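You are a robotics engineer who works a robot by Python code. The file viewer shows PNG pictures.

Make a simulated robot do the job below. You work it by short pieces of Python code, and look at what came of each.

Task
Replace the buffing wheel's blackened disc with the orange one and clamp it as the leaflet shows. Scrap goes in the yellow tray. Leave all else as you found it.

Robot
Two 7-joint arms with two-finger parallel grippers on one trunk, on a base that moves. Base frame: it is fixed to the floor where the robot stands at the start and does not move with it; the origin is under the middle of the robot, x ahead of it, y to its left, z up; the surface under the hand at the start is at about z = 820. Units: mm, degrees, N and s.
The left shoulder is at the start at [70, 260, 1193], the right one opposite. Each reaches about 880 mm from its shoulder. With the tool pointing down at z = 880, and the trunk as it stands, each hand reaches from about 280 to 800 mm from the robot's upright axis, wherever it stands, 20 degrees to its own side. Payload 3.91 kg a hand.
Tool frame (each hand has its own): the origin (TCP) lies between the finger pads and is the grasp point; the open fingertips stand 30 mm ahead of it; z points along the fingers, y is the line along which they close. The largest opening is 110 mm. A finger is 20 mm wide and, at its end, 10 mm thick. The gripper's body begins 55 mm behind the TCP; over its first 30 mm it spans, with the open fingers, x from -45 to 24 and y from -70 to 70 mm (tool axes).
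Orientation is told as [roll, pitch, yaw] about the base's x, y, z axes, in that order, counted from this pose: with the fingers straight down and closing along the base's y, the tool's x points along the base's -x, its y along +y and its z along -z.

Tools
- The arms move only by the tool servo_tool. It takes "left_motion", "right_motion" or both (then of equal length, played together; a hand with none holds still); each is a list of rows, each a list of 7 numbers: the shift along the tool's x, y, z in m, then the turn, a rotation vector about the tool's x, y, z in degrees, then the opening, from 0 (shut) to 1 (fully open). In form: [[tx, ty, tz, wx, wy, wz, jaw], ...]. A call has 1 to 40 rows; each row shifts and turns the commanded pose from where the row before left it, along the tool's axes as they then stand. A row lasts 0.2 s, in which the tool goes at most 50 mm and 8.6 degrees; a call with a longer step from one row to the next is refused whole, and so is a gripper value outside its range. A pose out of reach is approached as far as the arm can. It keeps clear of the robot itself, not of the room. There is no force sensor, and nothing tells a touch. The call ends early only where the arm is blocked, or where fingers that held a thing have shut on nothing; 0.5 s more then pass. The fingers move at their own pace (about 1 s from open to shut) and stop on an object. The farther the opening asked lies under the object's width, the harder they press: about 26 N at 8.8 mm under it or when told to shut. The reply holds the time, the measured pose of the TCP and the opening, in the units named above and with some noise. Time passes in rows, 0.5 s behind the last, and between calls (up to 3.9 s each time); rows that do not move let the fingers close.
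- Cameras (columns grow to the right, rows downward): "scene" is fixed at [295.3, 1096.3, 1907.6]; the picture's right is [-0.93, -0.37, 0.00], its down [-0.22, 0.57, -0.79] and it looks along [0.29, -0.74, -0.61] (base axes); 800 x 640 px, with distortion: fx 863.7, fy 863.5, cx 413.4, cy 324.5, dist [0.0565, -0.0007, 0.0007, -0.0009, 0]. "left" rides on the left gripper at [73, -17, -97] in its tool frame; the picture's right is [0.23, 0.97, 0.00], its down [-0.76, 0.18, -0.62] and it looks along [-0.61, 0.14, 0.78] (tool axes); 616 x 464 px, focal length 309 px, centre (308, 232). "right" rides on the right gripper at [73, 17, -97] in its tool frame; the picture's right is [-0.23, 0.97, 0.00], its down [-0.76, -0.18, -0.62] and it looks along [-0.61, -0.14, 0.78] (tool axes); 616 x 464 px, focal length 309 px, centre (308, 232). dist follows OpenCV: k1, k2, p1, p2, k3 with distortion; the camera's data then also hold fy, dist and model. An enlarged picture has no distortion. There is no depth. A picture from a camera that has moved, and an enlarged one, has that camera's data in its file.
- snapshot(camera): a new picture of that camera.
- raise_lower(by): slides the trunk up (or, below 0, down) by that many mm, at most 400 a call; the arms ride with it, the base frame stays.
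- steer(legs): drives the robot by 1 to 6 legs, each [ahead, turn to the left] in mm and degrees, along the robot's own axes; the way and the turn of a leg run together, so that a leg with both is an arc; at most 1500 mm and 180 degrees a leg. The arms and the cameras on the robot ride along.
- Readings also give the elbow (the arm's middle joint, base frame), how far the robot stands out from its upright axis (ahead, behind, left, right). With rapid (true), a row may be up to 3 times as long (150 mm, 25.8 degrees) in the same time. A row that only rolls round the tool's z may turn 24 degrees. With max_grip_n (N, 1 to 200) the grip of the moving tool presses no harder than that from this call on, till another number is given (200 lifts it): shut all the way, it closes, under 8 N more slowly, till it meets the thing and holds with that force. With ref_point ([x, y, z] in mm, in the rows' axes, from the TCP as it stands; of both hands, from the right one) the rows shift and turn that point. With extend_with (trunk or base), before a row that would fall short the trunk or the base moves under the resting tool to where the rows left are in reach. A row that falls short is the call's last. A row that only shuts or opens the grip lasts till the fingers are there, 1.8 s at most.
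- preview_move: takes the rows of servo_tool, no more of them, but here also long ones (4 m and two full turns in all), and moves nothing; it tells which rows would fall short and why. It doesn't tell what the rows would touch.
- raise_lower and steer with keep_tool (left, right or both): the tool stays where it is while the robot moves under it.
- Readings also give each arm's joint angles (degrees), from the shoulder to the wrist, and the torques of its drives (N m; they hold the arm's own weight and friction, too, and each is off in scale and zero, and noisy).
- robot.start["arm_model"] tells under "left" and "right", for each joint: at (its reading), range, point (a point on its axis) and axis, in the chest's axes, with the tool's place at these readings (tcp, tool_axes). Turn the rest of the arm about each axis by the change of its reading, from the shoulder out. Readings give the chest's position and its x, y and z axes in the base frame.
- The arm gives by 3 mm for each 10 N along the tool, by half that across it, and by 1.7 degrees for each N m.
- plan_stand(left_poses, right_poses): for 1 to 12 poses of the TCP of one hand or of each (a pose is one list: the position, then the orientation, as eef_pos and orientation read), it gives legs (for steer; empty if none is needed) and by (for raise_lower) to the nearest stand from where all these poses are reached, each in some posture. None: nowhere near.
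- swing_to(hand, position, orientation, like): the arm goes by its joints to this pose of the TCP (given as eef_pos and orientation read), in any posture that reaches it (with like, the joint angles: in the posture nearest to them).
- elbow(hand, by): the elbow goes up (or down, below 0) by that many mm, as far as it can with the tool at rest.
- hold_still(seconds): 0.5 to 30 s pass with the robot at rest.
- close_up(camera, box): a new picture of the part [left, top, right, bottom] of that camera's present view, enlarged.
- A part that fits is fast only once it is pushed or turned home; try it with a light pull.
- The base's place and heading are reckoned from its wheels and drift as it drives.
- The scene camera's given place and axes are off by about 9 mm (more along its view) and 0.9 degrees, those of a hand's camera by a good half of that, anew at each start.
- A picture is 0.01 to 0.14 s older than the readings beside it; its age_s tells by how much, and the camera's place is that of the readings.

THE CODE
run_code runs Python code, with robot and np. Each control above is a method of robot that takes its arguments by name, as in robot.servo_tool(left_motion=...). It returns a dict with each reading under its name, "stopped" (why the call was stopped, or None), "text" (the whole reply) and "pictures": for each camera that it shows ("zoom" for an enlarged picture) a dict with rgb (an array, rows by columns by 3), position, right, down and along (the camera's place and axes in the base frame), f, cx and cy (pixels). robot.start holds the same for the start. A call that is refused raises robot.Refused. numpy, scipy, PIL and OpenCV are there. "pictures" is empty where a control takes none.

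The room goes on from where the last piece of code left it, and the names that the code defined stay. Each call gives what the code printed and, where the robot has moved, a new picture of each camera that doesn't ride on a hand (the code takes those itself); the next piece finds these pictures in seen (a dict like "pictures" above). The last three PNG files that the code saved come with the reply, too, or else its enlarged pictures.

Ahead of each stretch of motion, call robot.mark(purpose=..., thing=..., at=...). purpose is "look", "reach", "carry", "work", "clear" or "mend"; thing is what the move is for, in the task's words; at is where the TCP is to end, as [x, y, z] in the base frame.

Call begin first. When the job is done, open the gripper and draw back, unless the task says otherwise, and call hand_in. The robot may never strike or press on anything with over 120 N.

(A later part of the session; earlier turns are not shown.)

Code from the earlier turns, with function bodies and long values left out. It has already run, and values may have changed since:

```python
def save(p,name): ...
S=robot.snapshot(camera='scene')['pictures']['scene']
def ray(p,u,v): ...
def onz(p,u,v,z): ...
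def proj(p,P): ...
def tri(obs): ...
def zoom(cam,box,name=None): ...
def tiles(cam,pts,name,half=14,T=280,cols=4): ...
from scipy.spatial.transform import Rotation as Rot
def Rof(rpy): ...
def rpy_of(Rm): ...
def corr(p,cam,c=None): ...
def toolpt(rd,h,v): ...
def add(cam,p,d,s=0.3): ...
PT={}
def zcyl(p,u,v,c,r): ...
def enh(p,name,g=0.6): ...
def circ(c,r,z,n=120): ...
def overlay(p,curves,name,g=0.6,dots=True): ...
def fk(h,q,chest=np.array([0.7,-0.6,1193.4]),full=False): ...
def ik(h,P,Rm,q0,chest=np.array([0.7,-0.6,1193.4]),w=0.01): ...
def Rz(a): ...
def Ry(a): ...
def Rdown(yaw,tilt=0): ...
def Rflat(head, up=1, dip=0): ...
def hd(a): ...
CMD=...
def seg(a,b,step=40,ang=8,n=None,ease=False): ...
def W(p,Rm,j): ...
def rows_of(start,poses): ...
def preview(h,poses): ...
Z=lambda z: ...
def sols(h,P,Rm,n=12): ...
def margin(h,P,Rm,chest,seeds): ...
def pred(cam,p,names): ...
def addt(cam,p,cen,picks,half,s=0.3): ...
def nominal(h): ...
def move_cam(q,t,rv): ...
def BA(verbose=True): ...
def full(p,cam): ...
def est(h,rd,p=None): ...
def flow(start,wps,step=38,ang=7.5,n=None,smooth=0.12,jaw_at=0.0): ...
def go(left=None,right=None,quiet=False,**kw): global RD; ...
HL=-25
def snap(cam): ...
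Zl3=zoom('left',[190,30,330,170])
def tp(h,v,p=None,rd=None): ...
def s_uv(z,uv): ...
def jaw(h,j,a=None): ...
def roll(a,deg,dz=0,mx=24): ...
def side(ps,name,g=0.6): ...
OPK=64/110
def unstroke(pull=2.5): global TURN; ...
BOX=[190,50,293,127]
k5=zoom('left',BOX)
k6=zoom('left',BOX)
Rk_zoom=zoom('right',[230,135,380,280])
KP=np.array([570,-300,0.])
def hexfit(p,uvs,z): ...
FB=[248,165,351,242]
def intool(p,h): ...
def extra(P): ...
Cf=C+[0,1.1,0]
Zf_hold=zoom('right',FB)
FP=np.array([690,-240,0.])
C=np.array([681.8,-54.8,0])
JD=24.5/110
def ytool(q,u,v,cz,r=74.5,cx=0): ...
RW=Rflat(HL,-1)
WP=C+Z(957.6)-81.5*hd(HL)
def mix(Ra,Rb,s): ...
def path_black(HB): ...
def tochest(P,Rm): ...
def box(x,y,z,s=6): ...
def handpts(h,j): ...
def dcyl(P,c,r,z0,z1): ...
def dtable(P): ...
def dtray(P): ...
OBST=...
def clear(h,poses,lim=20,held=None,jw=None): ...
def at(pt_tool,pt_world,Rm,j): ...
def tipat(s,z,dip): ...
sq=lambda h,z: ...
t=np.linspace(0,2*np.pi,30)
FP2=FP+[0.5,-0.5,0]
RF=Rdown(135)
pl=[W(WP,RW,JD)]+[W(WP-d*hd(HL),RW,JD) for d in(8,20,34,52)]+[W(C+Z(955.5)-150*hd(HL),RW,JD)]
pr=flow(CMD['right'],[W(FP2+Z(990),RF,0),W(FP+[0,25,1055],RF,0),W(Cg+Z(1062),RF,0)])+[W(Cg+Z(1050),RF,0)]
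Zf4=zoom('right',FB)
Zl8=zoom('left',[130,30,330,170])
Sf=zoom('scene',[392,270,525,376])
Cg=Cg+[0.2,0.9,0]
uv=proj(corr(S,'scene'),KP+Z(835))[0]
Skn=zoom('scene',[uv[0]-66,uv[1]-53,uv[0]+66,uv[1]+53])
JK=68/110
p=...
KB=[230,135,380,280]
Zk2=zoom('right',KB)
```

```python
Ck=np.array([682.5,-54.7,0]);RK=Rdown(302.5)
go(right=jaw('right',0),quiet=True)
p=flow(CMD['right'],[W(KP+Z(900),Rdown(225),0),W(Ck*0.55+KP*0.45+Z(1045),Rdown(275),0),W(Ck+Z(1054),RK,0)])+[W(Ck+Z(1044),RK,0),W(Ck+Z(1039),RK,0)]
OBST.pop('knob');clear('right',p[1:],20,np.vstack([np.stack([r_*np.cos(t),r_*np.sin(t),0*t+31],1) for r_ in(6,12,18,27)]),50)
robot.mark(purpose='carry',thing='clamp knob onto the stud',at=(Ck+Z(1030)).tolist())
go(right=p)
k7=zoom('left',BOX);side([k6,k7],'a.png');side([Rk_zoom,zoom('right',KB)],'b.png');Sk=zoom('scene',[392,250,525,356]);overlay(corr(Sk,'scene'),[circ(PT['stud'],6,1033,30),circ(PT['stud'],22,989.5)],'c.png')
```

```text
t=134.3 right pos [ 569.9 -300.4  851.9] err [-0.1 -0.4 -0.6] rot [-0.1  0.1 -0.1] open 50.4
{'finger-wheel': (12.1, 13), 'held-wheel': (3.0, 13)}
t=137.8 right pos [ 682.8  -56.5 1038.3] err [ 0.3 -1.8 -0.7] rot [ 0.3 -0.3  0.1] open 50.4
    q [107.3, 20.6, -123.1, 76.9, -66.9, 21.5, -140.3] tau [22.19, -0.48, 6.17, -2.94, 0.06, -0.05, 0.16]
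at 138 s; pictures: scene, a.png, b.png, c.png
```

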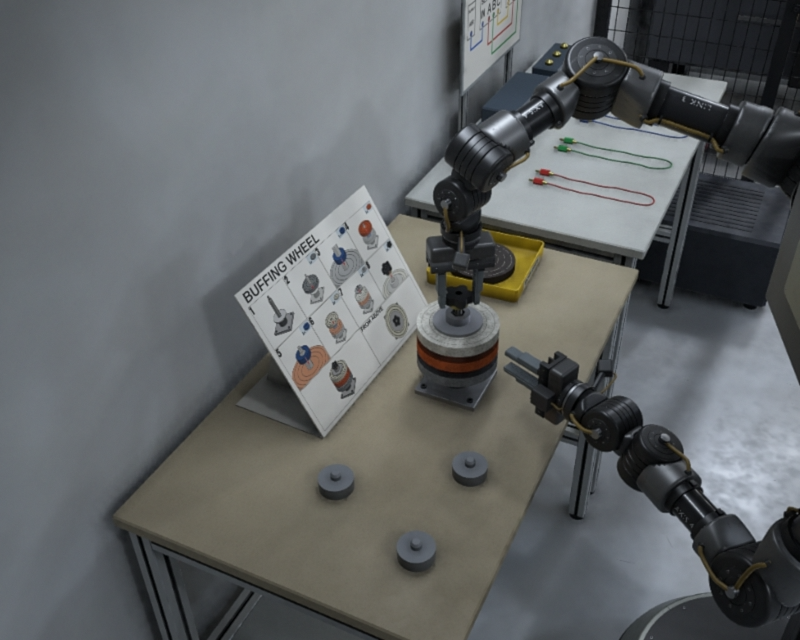

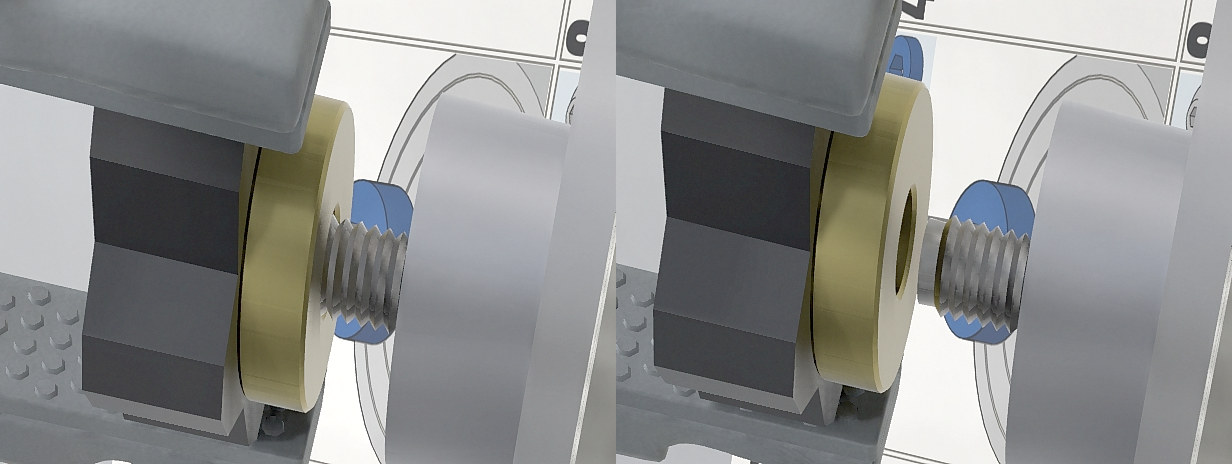

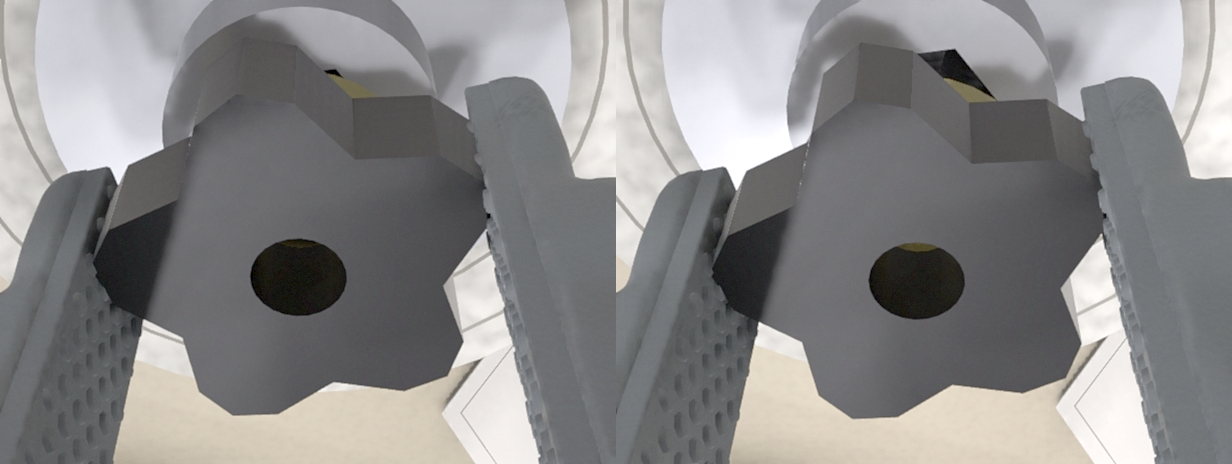

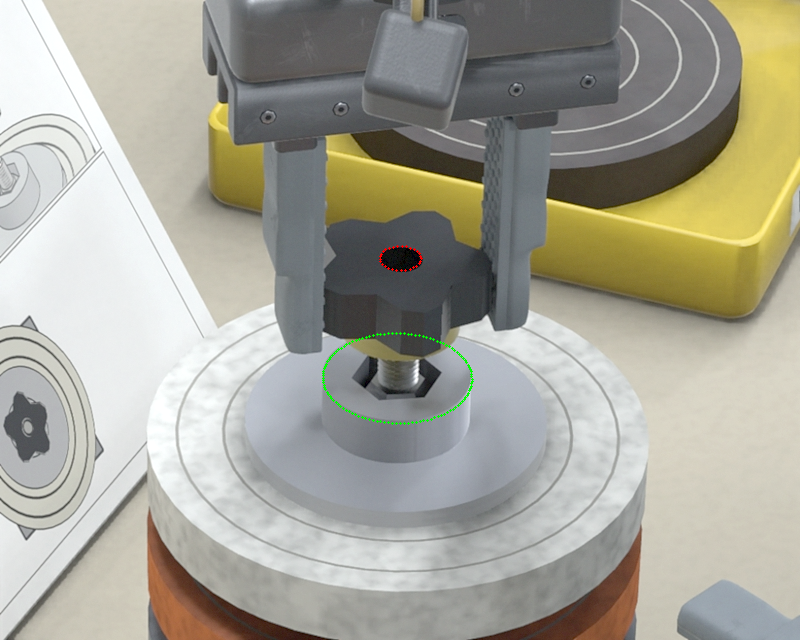

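```python
Ck=Ck+[-0.5,1.6,0]
go(right=[W(Ck+Z(z),RK,0) for z in(1038,1036,1033.5,1031,1028.5)])
k8=zoom('left',BOX);side([k5,k8],'a.png');side([Rk_zoom,zoom('right',KB)],'b.png')
```

```text
t=139.1 right pos [ 681.   -53.3 1028.7] err [-1.  -0.2  0.2] rot [ 0.2 -0.2  0.1] open 50.4
    q [106.2, 20.3, -123.2, 76.6, -66.3, 20.8, -140.0] tau [20.91, -1.38, 6.87, -2.6, 0.2, 0.53, 0.06]
at 139 s; pictures: scene, a.png, b.png
```

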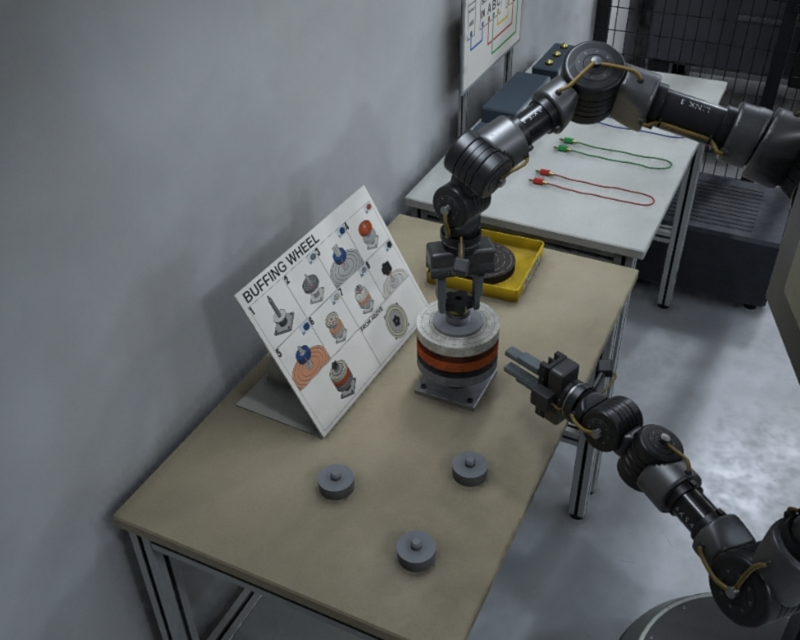

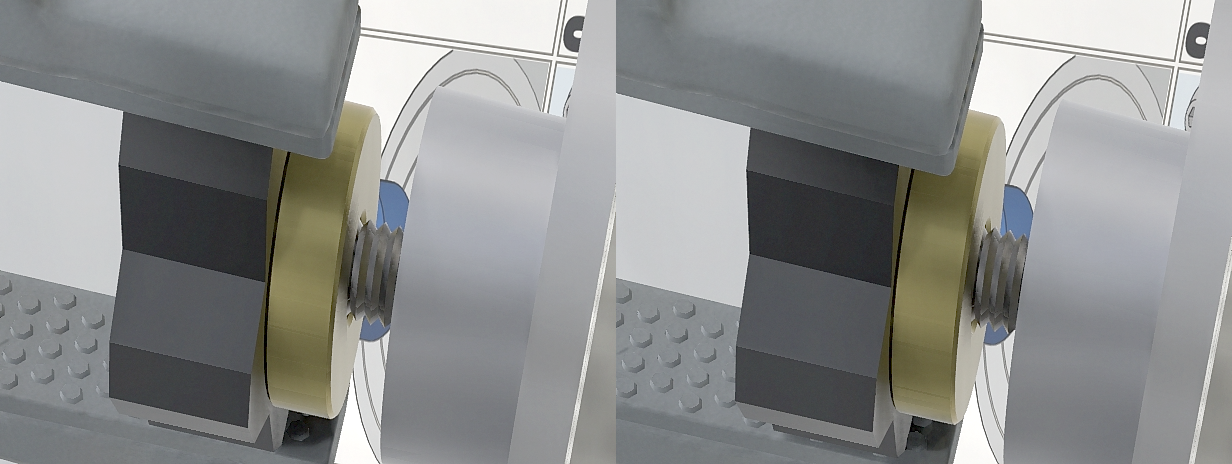

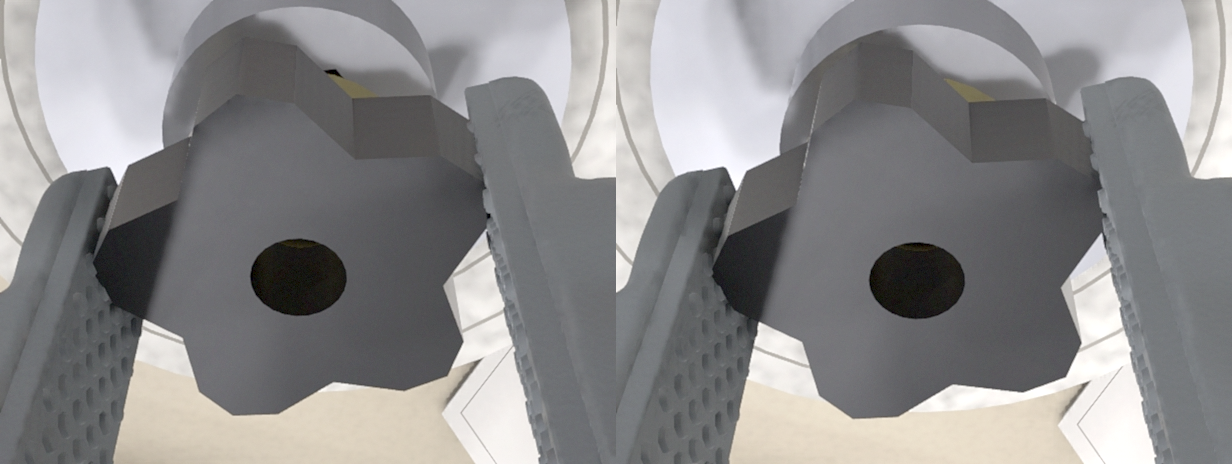

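```python
robot.mark(purpose='work',thing='clamp knob (screw down)',at=(Ck+Z(1021)).tolist())
Ck=np.array([682.3,-53.8,0])
p=[W(Ck+Z(1026.3),RK,0)];p+=roll(p[-1],-288);go(right=p);DOWN=288
k9=zoom('left',BOX);side([k8,k9],'a.png');side([Rk_zoom,zoom('right',KB)],'b.png')
```

```text
t=142.4 right pos [ 680.2  -56.3 1026.8] err [-2.1 -2.5  0.5] rot [-0.   0.1 -0.3] open 50.4
    q [103.0, 21.5, -116.2, 74.3, -72.6, 17.4, 144.7] tau [21.53, -2.39, 6.55, -2.89, 0.6, -0.1, 0.22]
at 142 s; pictures: scene, a.png, b.png
```

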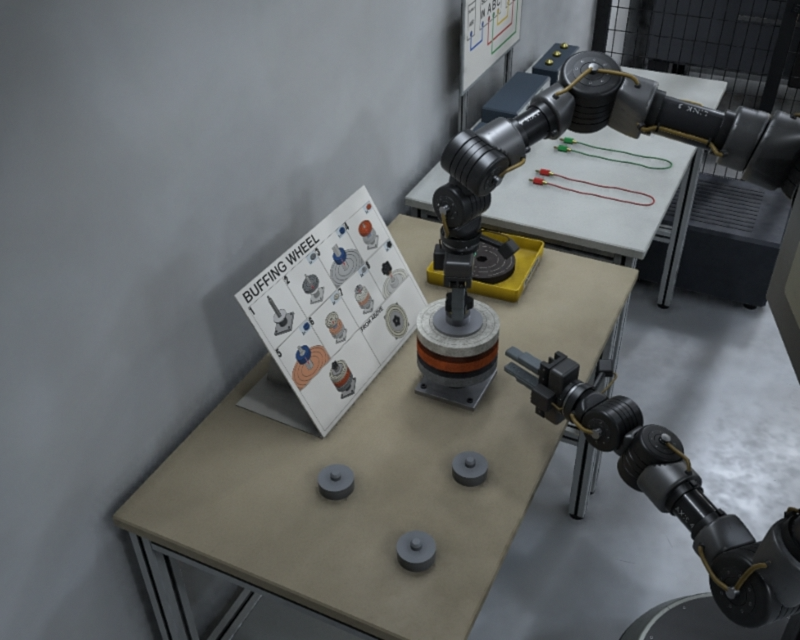

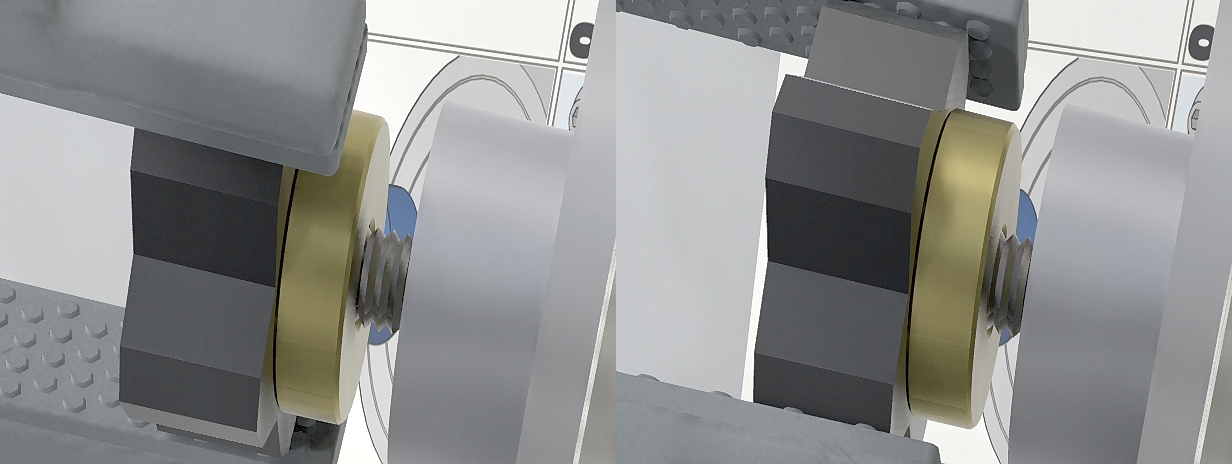

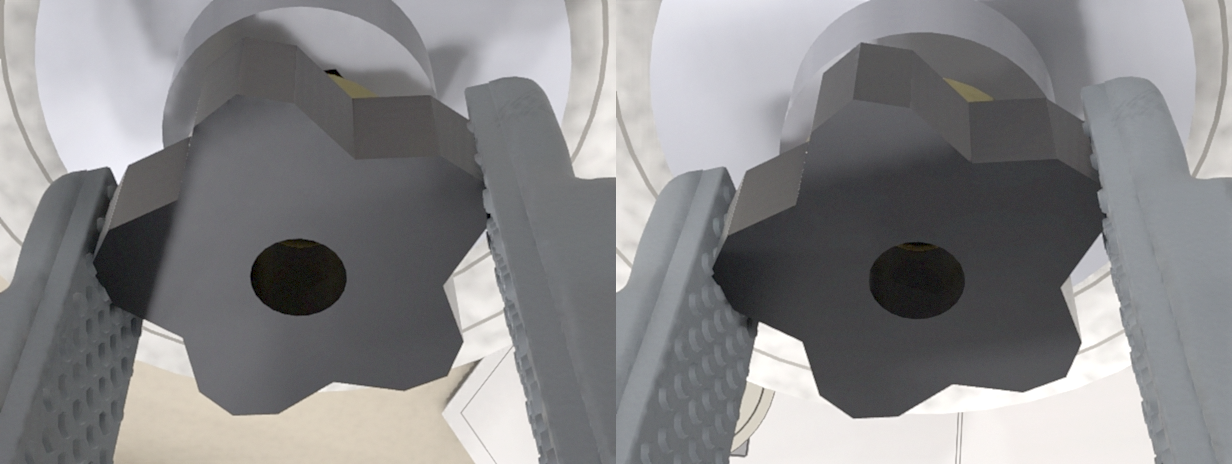

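```python
Ck=np.array([682.5,-54.5,0])
def regrip():
    z0=1021+(1440-DOWN)/180
    p=jaw('right',OPK);y0=rpy_of(p[0][1])[2];p+=roll(p[-1],(302.5-y0)%360)
    p[-1:]=[W(p[-1][0],Rz(-4)@p[-1][1],OPK),W(Ck+Z(z0),RK,OPK)]
    p+=jaw('right',0,p[-1]);return p
ks=[]
for i in range(3):
    p=regrip();p+=roll(p[-1],-288);r=go(right=p);DOWN+=288;ks.append(zoom('left',BOX))
    if r['stopped'] or abs(r['right_joint torques'][6])>0.5: break
print(DOWN);side(ks,'a.png');side([Rk_zoom,zoom('right',KB)],'b.png')
```

```text
t=150.1 right pos [ 683.1  -55.8 1026.2] err [ 0.6 -1.3 -1.2] rot [ 0.1  0.  -0.1] open 50.4
    q [102.7, 21.5, -115.8, 73.9, -72.8, 17.2, 144.2] tau [23.63, -1.19, 7.97, -2.44, 0.62, 0.14, 0.06]
t=157.4 right pos [ 682.2  -55.6 1023.8] err [-0.3 -1.1 -2. ] rot [ 0.2  0.  -0.1] open 50.4
    q [103.0, 21.4, -116.7, 74.5, -71.9, 17.5, 144.8] tau [24.34, -1.28, 7.91, -2.99, 0.43, 0.07, 0.2]
t=165.1 right pos [ 683.1  -55.9 1021.8] err [ 0.6 -1.4 -2.4] rot [-0.1 -0.1 -0.1] open 50.4
    q [102.5, 21.6, -116.0, 74.3, -72.4, 16.8, 144.5] tau [24.25, 0.25, 6.6, -2.45, -0.38, -0.03, 0.14]
1152
at 165 s; pictures: scene, a.png, b.png
```

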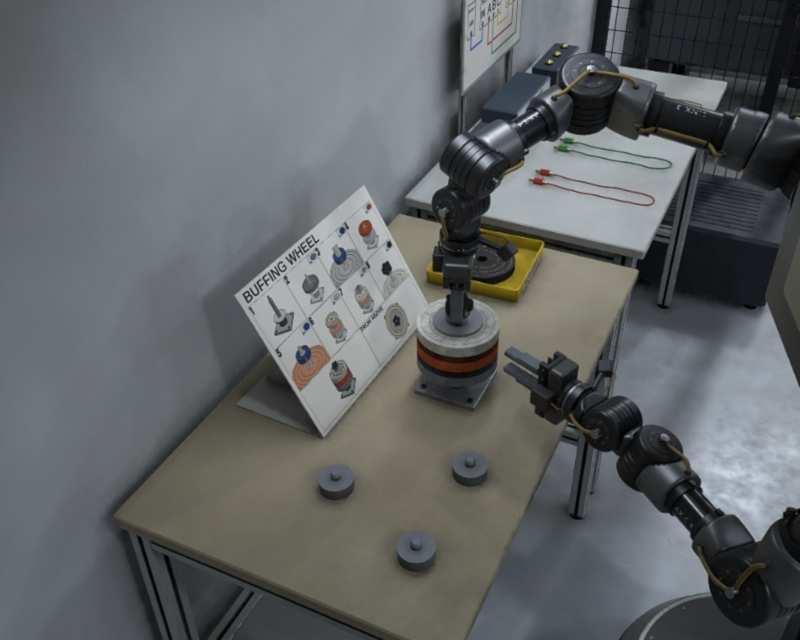

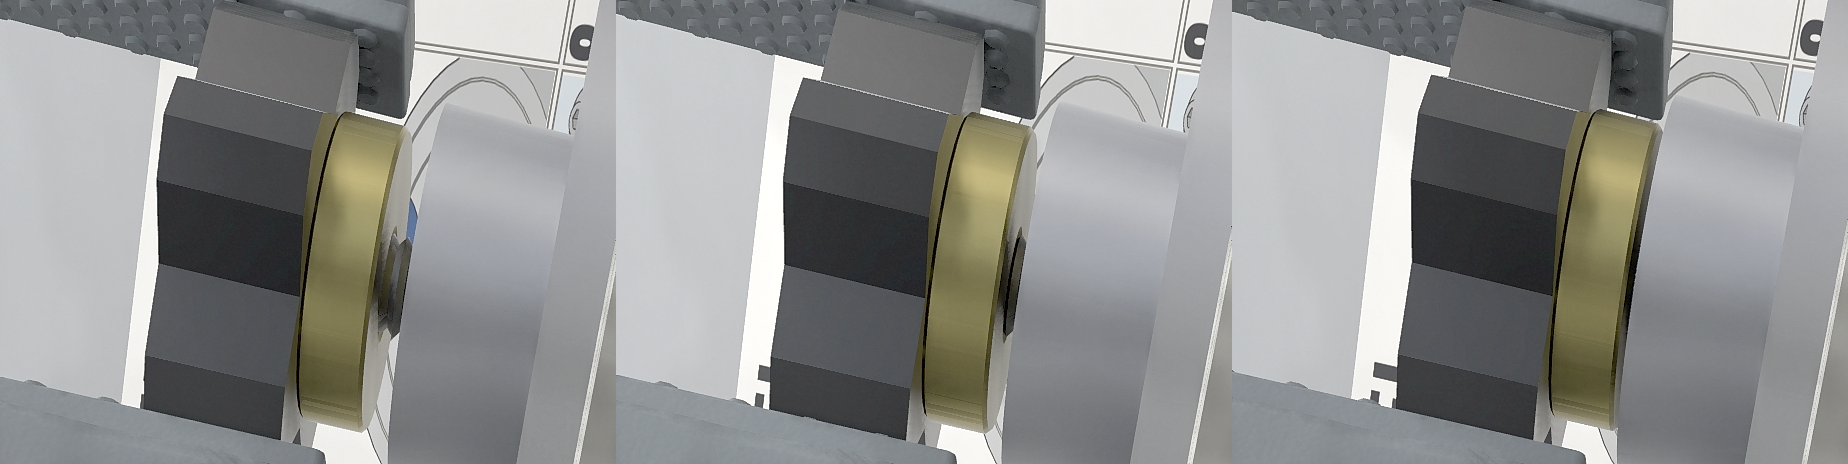

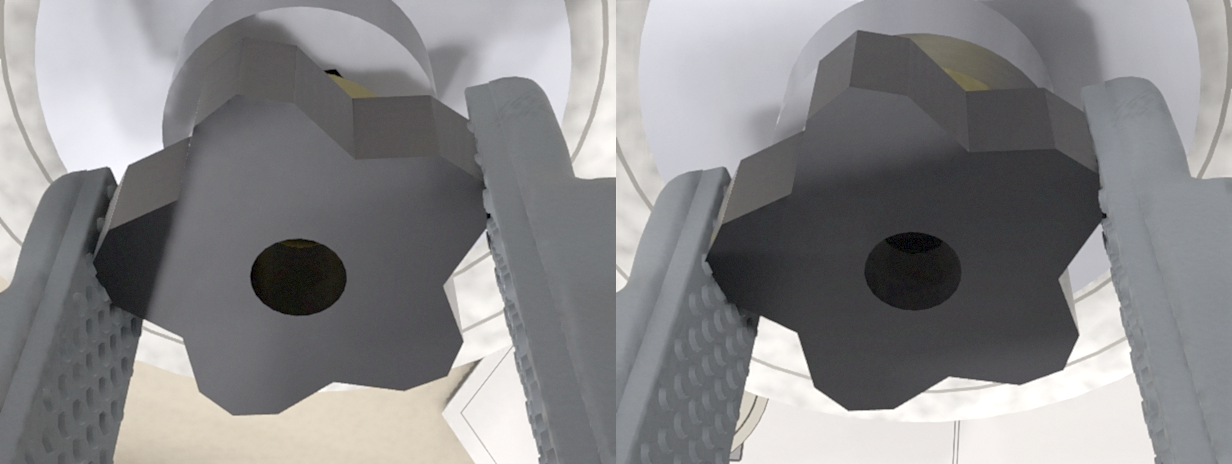

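```python
p=regrip();p+=[W(p[-1][0]-Z(1.6),Rz(-8)@p[-1][1],0)];p+=roll(p[-1],-232);r=go(right=p);DOWN+=240
kk=[zoom('right',KB)]
def lag(r): return np.degrees(Rot.from_matrix(Rof(r['right_orientation'])@CMD['right'][1].T).as_rotvec())[2]
while not r['stopped'] and abs(r['right_joint torques'][6]-0.15)<0.35 and abs(lag(r))<0.7 and r['right_joint angles'][6]<153:
    r=go(right=roll(CMD['right'],-16,mx=8.1));DOWN+=16
kk.append(zoom('right',KB));print(DOWN);side(kk,'b.png');side([Zl3,zoom('left',[190,30,330,170])],'a.png')
```

```text
t=171.8 right pos [ 682.8  -55.7 1021.8] err [ 0.3 -1.2  0.8] rot [-0.1 -0.   0. ] open 50.4
    q [102.6, 21.3, -116.5, 74.0, -72.1, 17.1, 96.6] tau [20.43, -0.21, 5.83, -1.19, -0.19, 0.49, 0.13]
t=172.5 right pos [ 682.8  -55.8 1021.7] err [ 0.3 -1.3  0.7] rot [-0.1 -0.  -0.1] open 50.4
    q [102.9, 21.1, -117.3, 74.1, -71.5, 17.6, 112.9] tau [20.72, -2.23, 4.9, -2.15, -0.64, 0.22, 0.26]
t=173.3 right pos [ 682.9  -55.9 1021.7] err [ 0.4 -1.4  0.7] rot [-0.1  0.1  0. ] open 50.4
    q [102.3, 21.3, -116.2, 73.6, -72.4, 17.0, 128.1] tau [21.57, -0.55, 6.47, -2.04, 0.05, 0.16, 0.29]
t=174.1 right pos [ 682.9  -56.  1021.6] err [ 0.4 -1.5  0.6] rot [-0.2  0.   0.3] open 50.4
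    q [100.8, 21.7, -112.8, 72.7, -75.1, 15.1, 142.4] tau [20.62, 0.24, 5.77, -2.11, 0.25, 0.02, 0.15]
t=174.9 right pos [ 682.8  -56.1 1021.5] err [ 0.3 -1.6  0.5] rot [-0.1  0.1  0.6] open 50.4
    q [101.5, 21.5, -114.4, 73.1, -73.8, 16.1, 158.7] tau [20.64, 0.16, 6.32, -1.29, 0.19, 0.21, 0.38]
1456
at 175 s; pictures: scene, b.png, a.png
```

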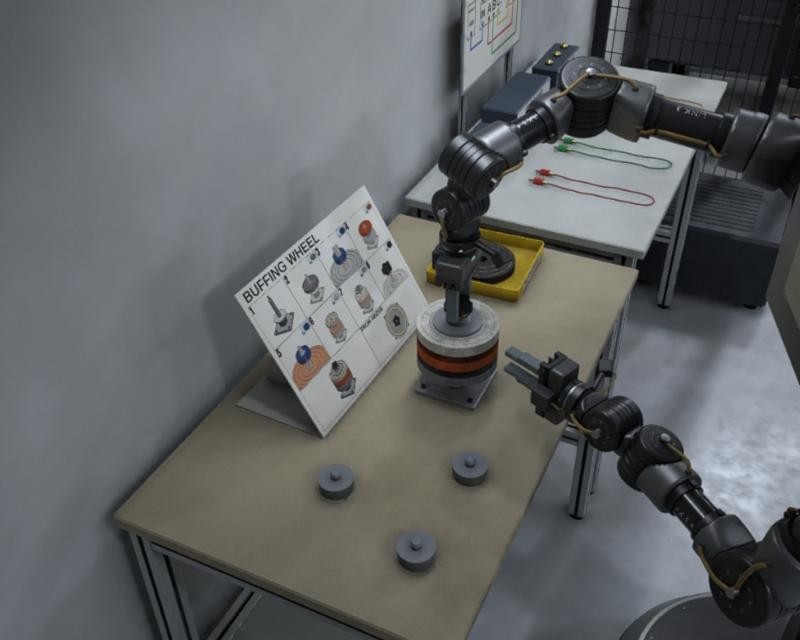

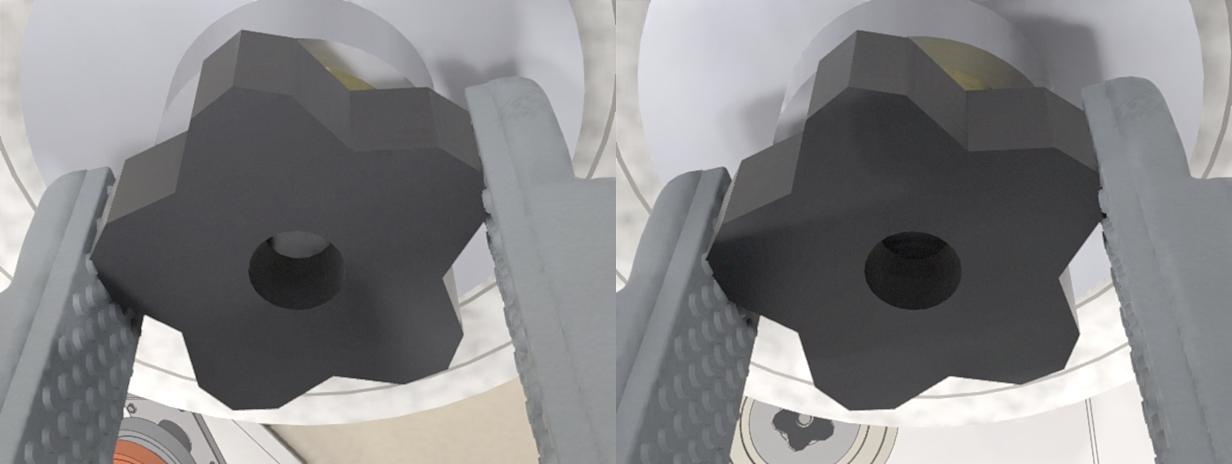

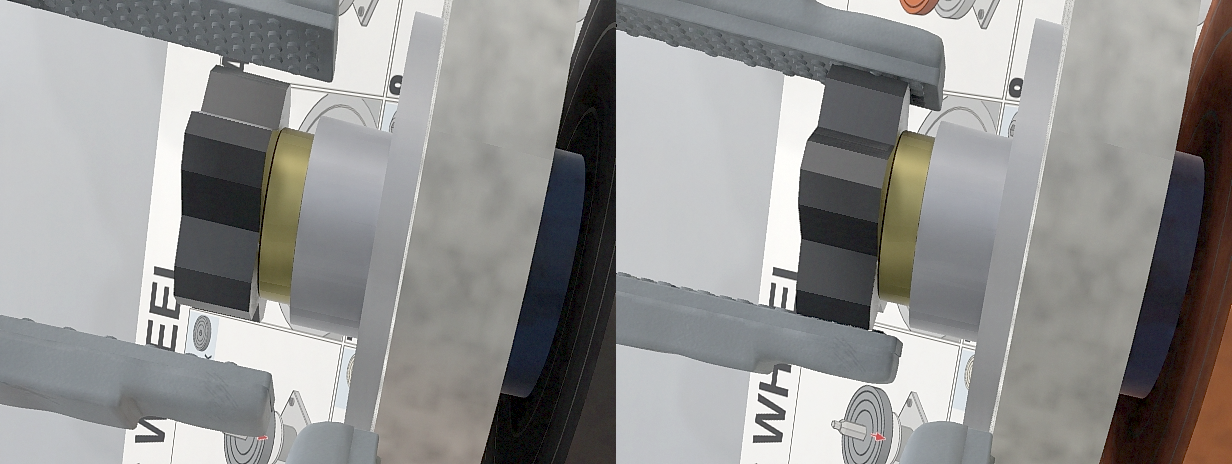

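```python
r=go(right=roll(CMD['right'],-10,mx=5.1));DOWN+=10
kk.append(zoom('right',KB));side(kk[-2:],'b.png');print(lag(r))
```

```text
t=175.7 right pos [ 682.   -55.2 1022.6] err [-0.5 -0.7  1.6] rot [-0.  -0.1  0.8] open 50.4
    q [100.6, 22.1, -112.1, 73.3, -75.4, 14.4, 168.1] tau [20.77, -1.17, 6.92, -1.82, -0.01, 0.94, 0.62]
0.7999997969203942
at 176 s; pictures: scene, b.png
```

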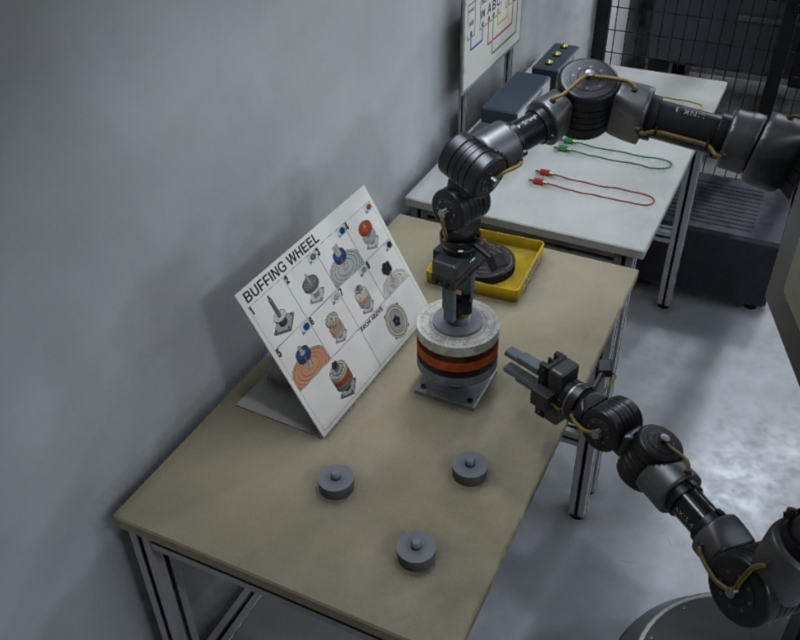

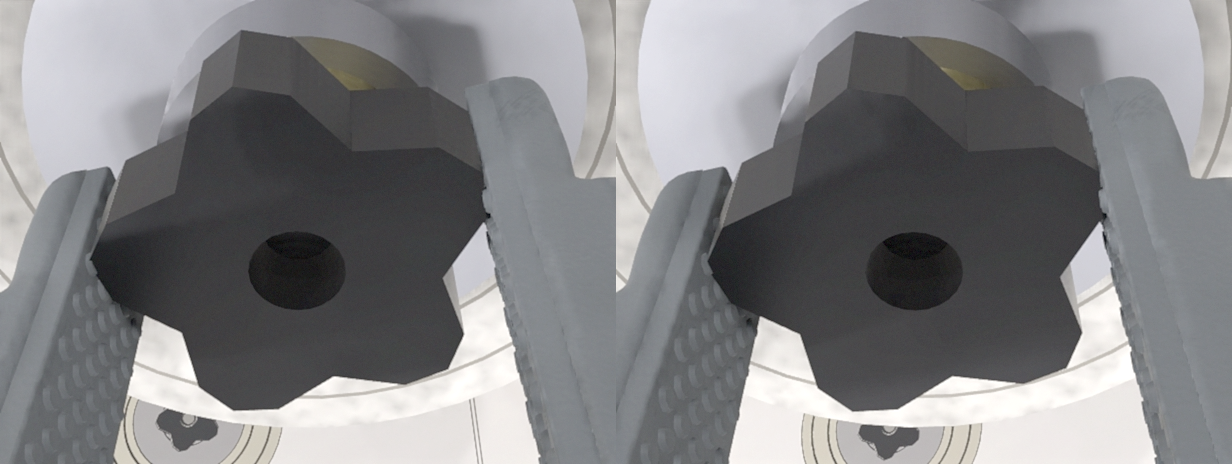

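```python
p=[W(Ck+Z(1021.3),Rz(0.8)@CMD['right'][1],OPK)]*1+[W(Ck+Z(1021.3),Rz(0.8)@CMD['right'][1],OPK)]
p=jaw('right',OPK);p+=roll(p[-1],72);p+=[W(Ck+Z(1021.3),Rz(1.5)@p[-1][1],OPK)];p+=jaw('right',0,p[-1]);p+=roll(p[-1],-20,mx=7)
r=go(right=p);DOWN+=18
kk.append(zoom('right',KB));side(kk[-2:],'b.png');print(lag(r));kl=[zoom('left',[190,30,330,170])];enh(kl[0],'a.png')
```

```text
t=179.2 right pos [ 682.1  -55.9 1020.9] err [-0.4 -1.4 -0.4] rot [ 0.1 -0.3  0.6] open 49.6
    q [105.1, 20.5, -122.2, 75.8, -67.1, 19.8, 118.8] tau [20.5, -2.37, 6.72, -2.0, -0.03, 1.15, 0.53]
0.5997366775201569
at 179 s; pictures: scene, b.png, a.png
```

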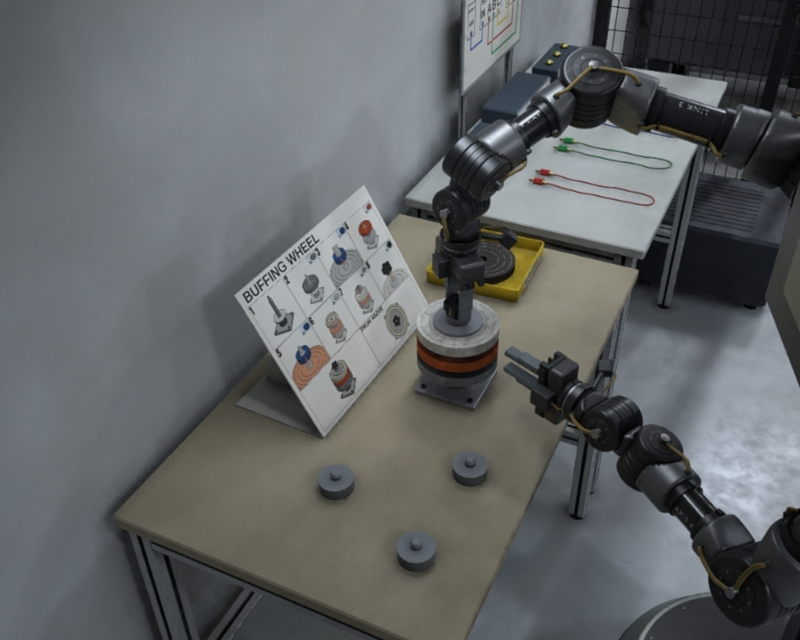

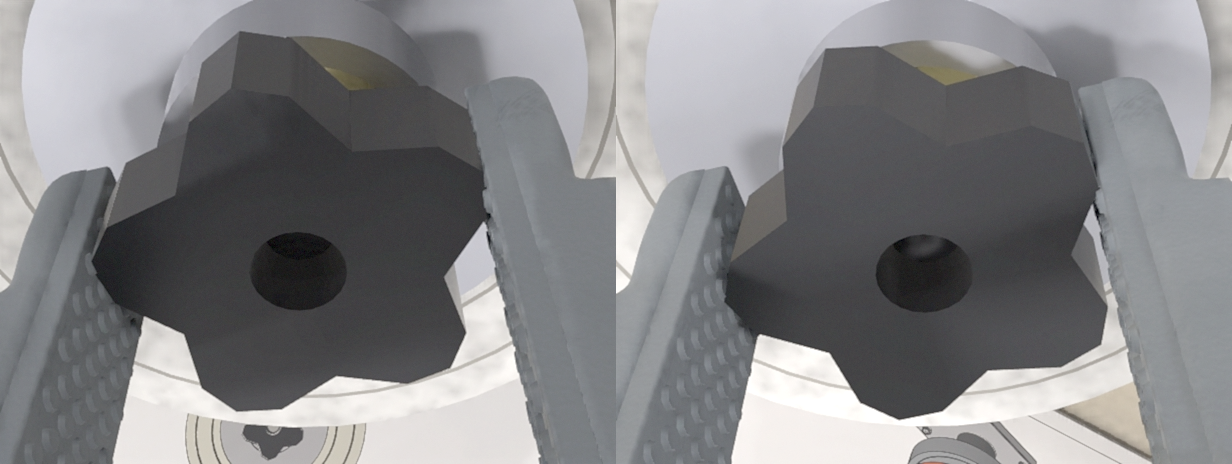

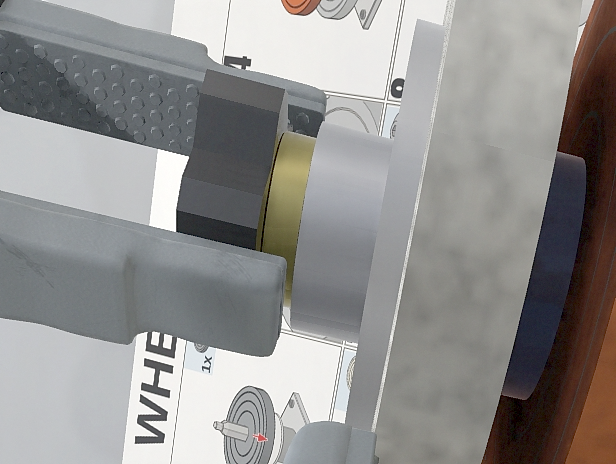

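```python
def knob_angle():
    z=zoom('scene',[392,270,525,376]);return z
s0=knob_angle()
r=go(right=roll(CMD['right'],-12,mx=4.1))
kk.append(zoom('right',KB));side(kk[-2:],'b.png');print(lag(r));kl.append(zoom('left',[190,30,330,170]));side(kl[-2:],'a.png');side([s0,knob_angle()],'c.png')
```

```text
t=180.2 right pos [ 682.2  -55.9 1020.8] err [-0.3 -1.4 -0.5] rot [-0.3 -0.1  1.3] open 49.7
    q [104.0, 20.8, -119.8, 74.9, -69.5, 18.7, 129.0] tau [21.27, -2.46, 7.45, -1.52, 0.02, 1.05, 0.86]
1.300258499310413
at 180 s; pictures: scene, b.png, a.png, c.png
```

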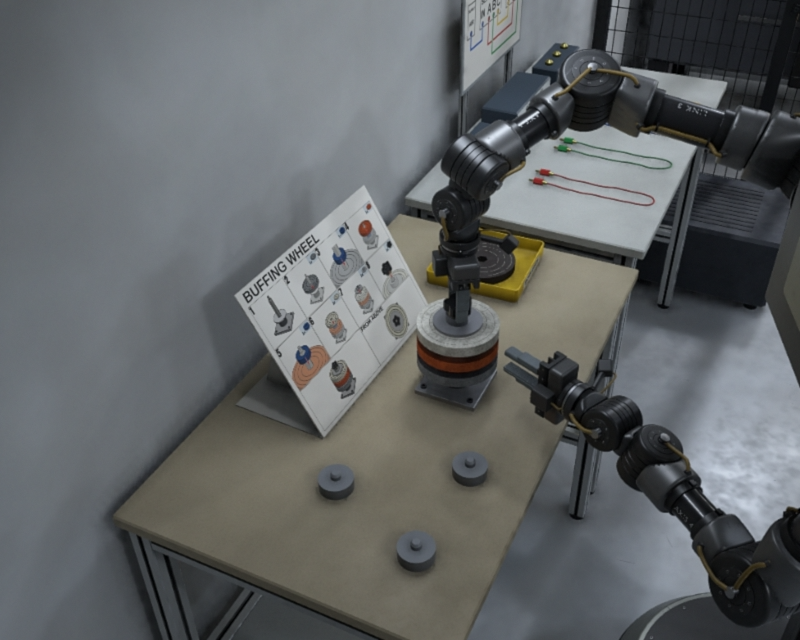

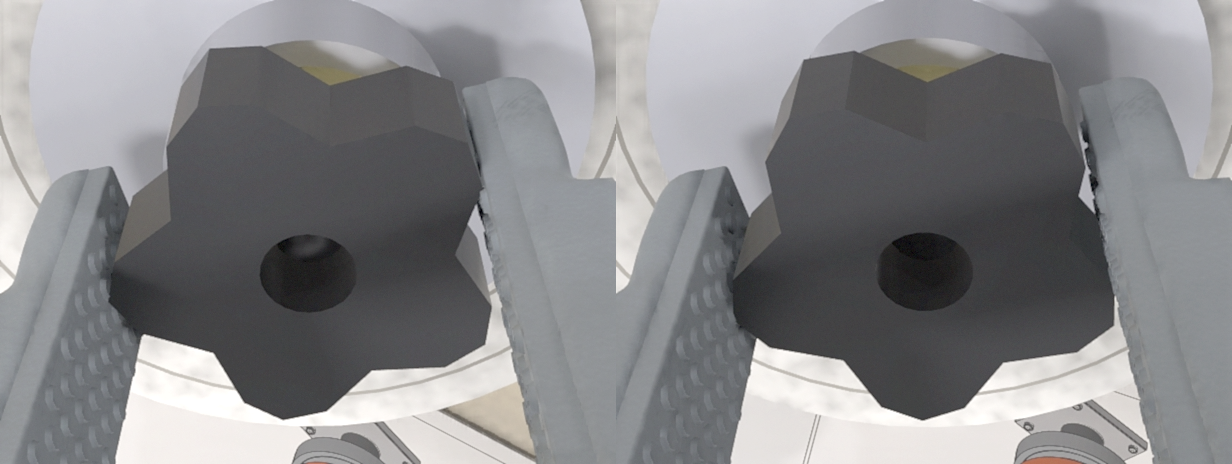

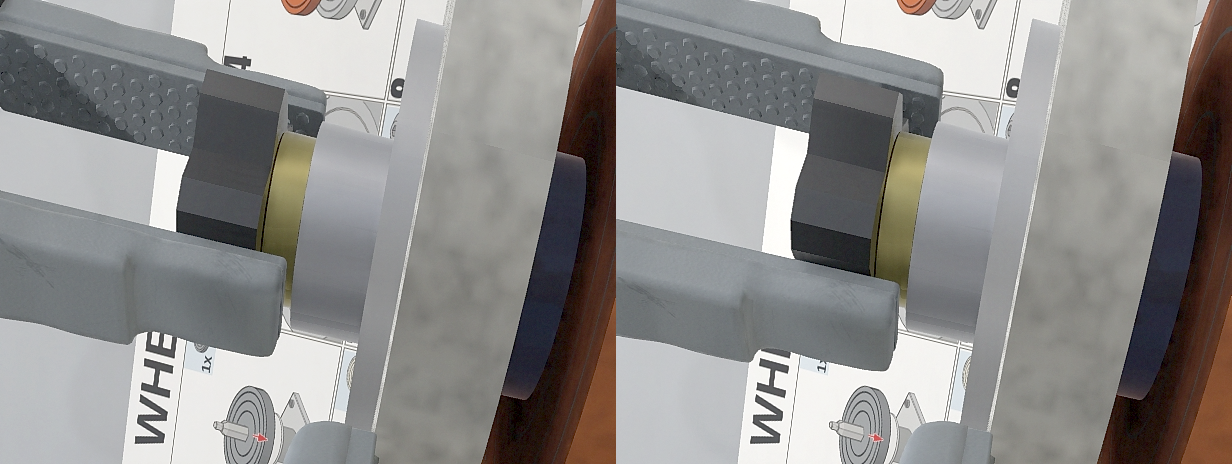

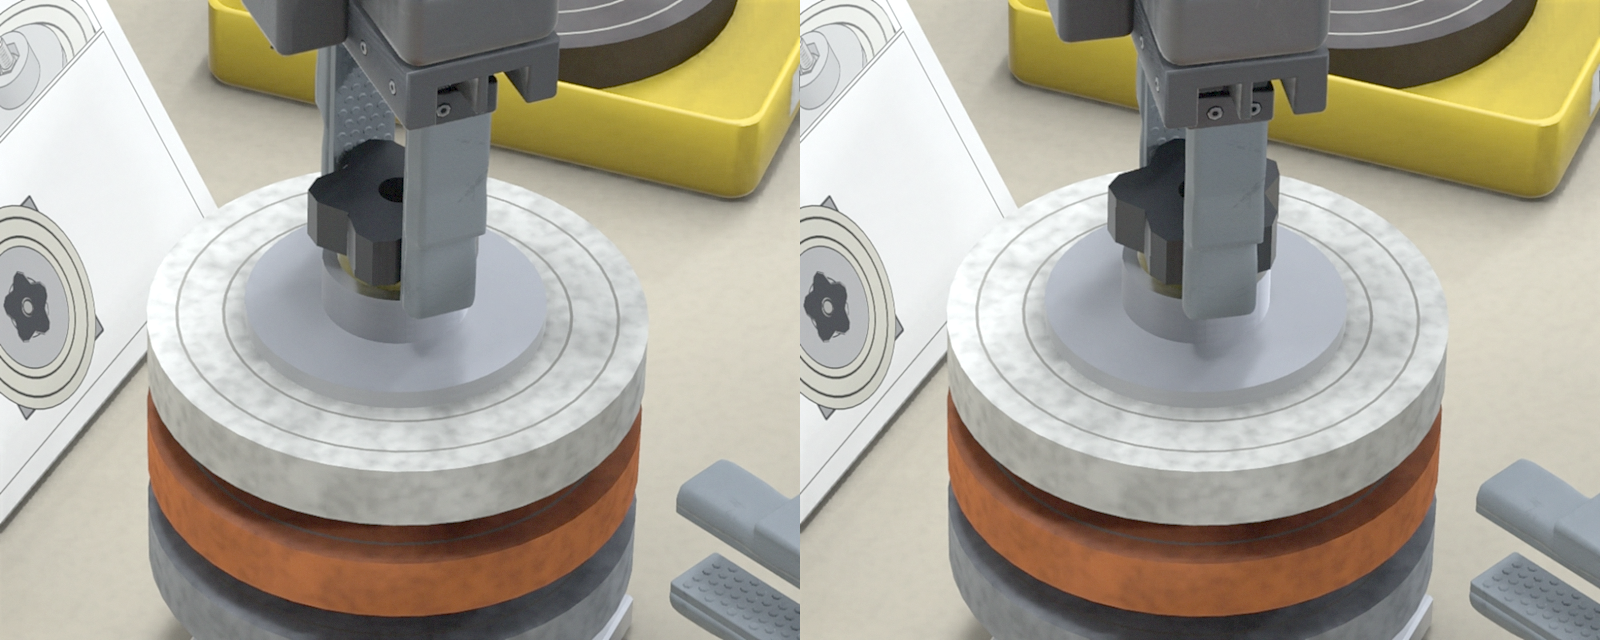

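```python
a=CMD['right'];pr=jaw('right',0.75)
pr+=flow(pr[-1],[W(a[0]+Z(50),a[1],1),W([620,-190,1115],a[1],1)])
pl=flow(CMD['left'],[W(CMD['left'][0]-70*hd(HL)+Z(15),RW,1)],n=len(pr))
preview('left',pl);preview('right',pr)
robot.mark(purpose='clear',thing='buffing wheel',at=[620,-190,1115])
go(left=pl,right=pr)
enh(zoom('scene',[380,210,600,420]),'a.png',0.7);enh(snap('left'),'b.png');enh(zoom('left',[230,10,430,160]),'c.png')
```

```text
every row is in reach
every row is in reach
t=182.2 left pos [482.7  38.6 971.1] err [0.3 0.4 0.6] rot [ 0.   0.1 -0.1] open 110.0
    q [8.7, 7.3, -58.9, 108.8, 17.9, -19.7, 95.5] tau [9.72, -4.44, 3.92, 10.06, 0.71, 0.8, -0.1]
t=182.2 right pos [ 620.9 -190.8 1114.8] err [ 0.9 -0.8 -0.2] rot [ 0.3 -0.1  0. ] open 109.7
    q [121.8, 42.6, -122.5, 102.2, -75.4, 20.3, 131.9] tau [17.0, -5.82, 6.49, -3.08, -0.19, 0.19, 0.09]
at 182 s; pictures: scene, a.png, b.png, c.png
```

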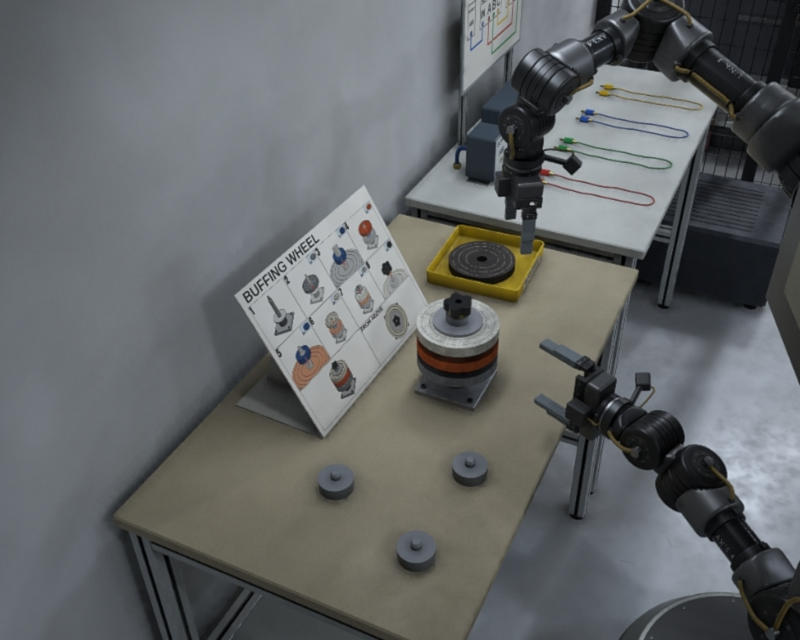

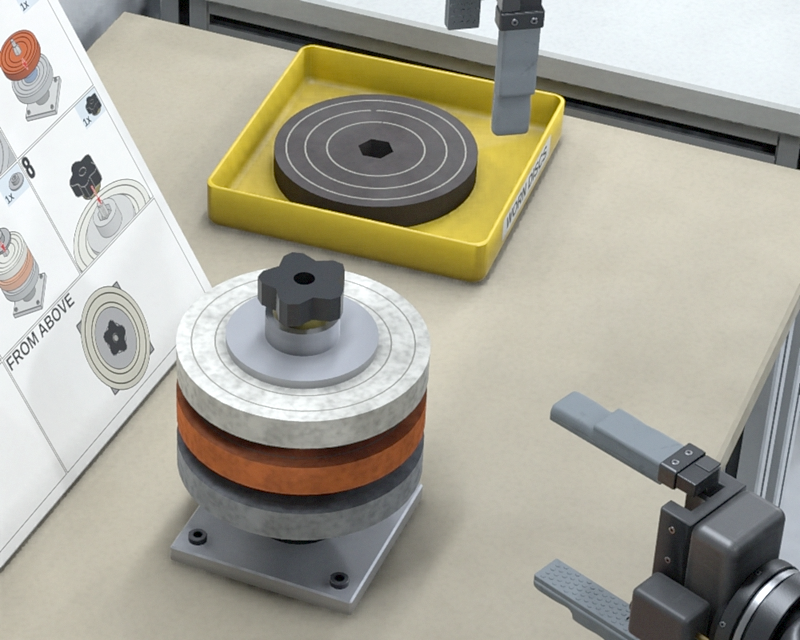

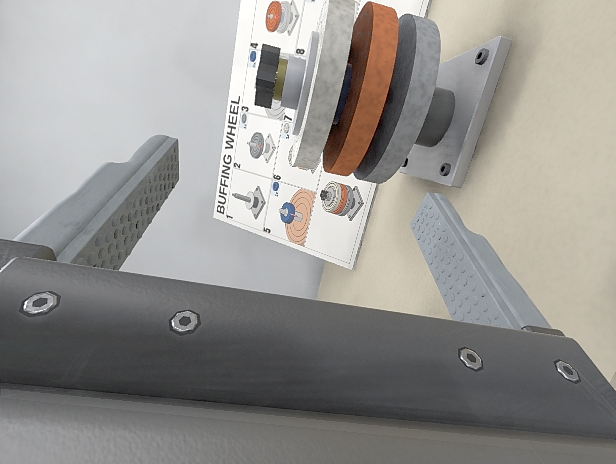

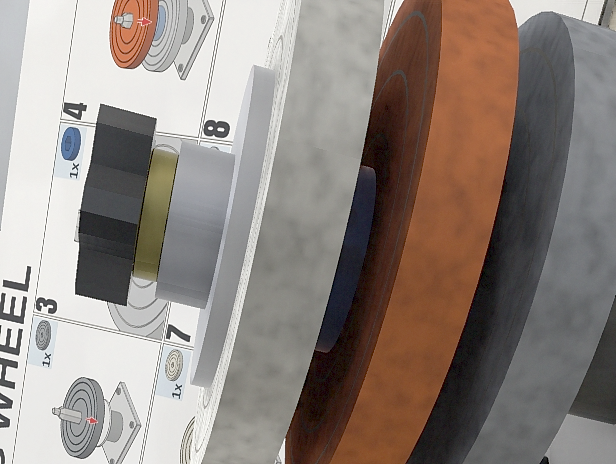

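Request:
hand_in()

```text
Handed in.
```

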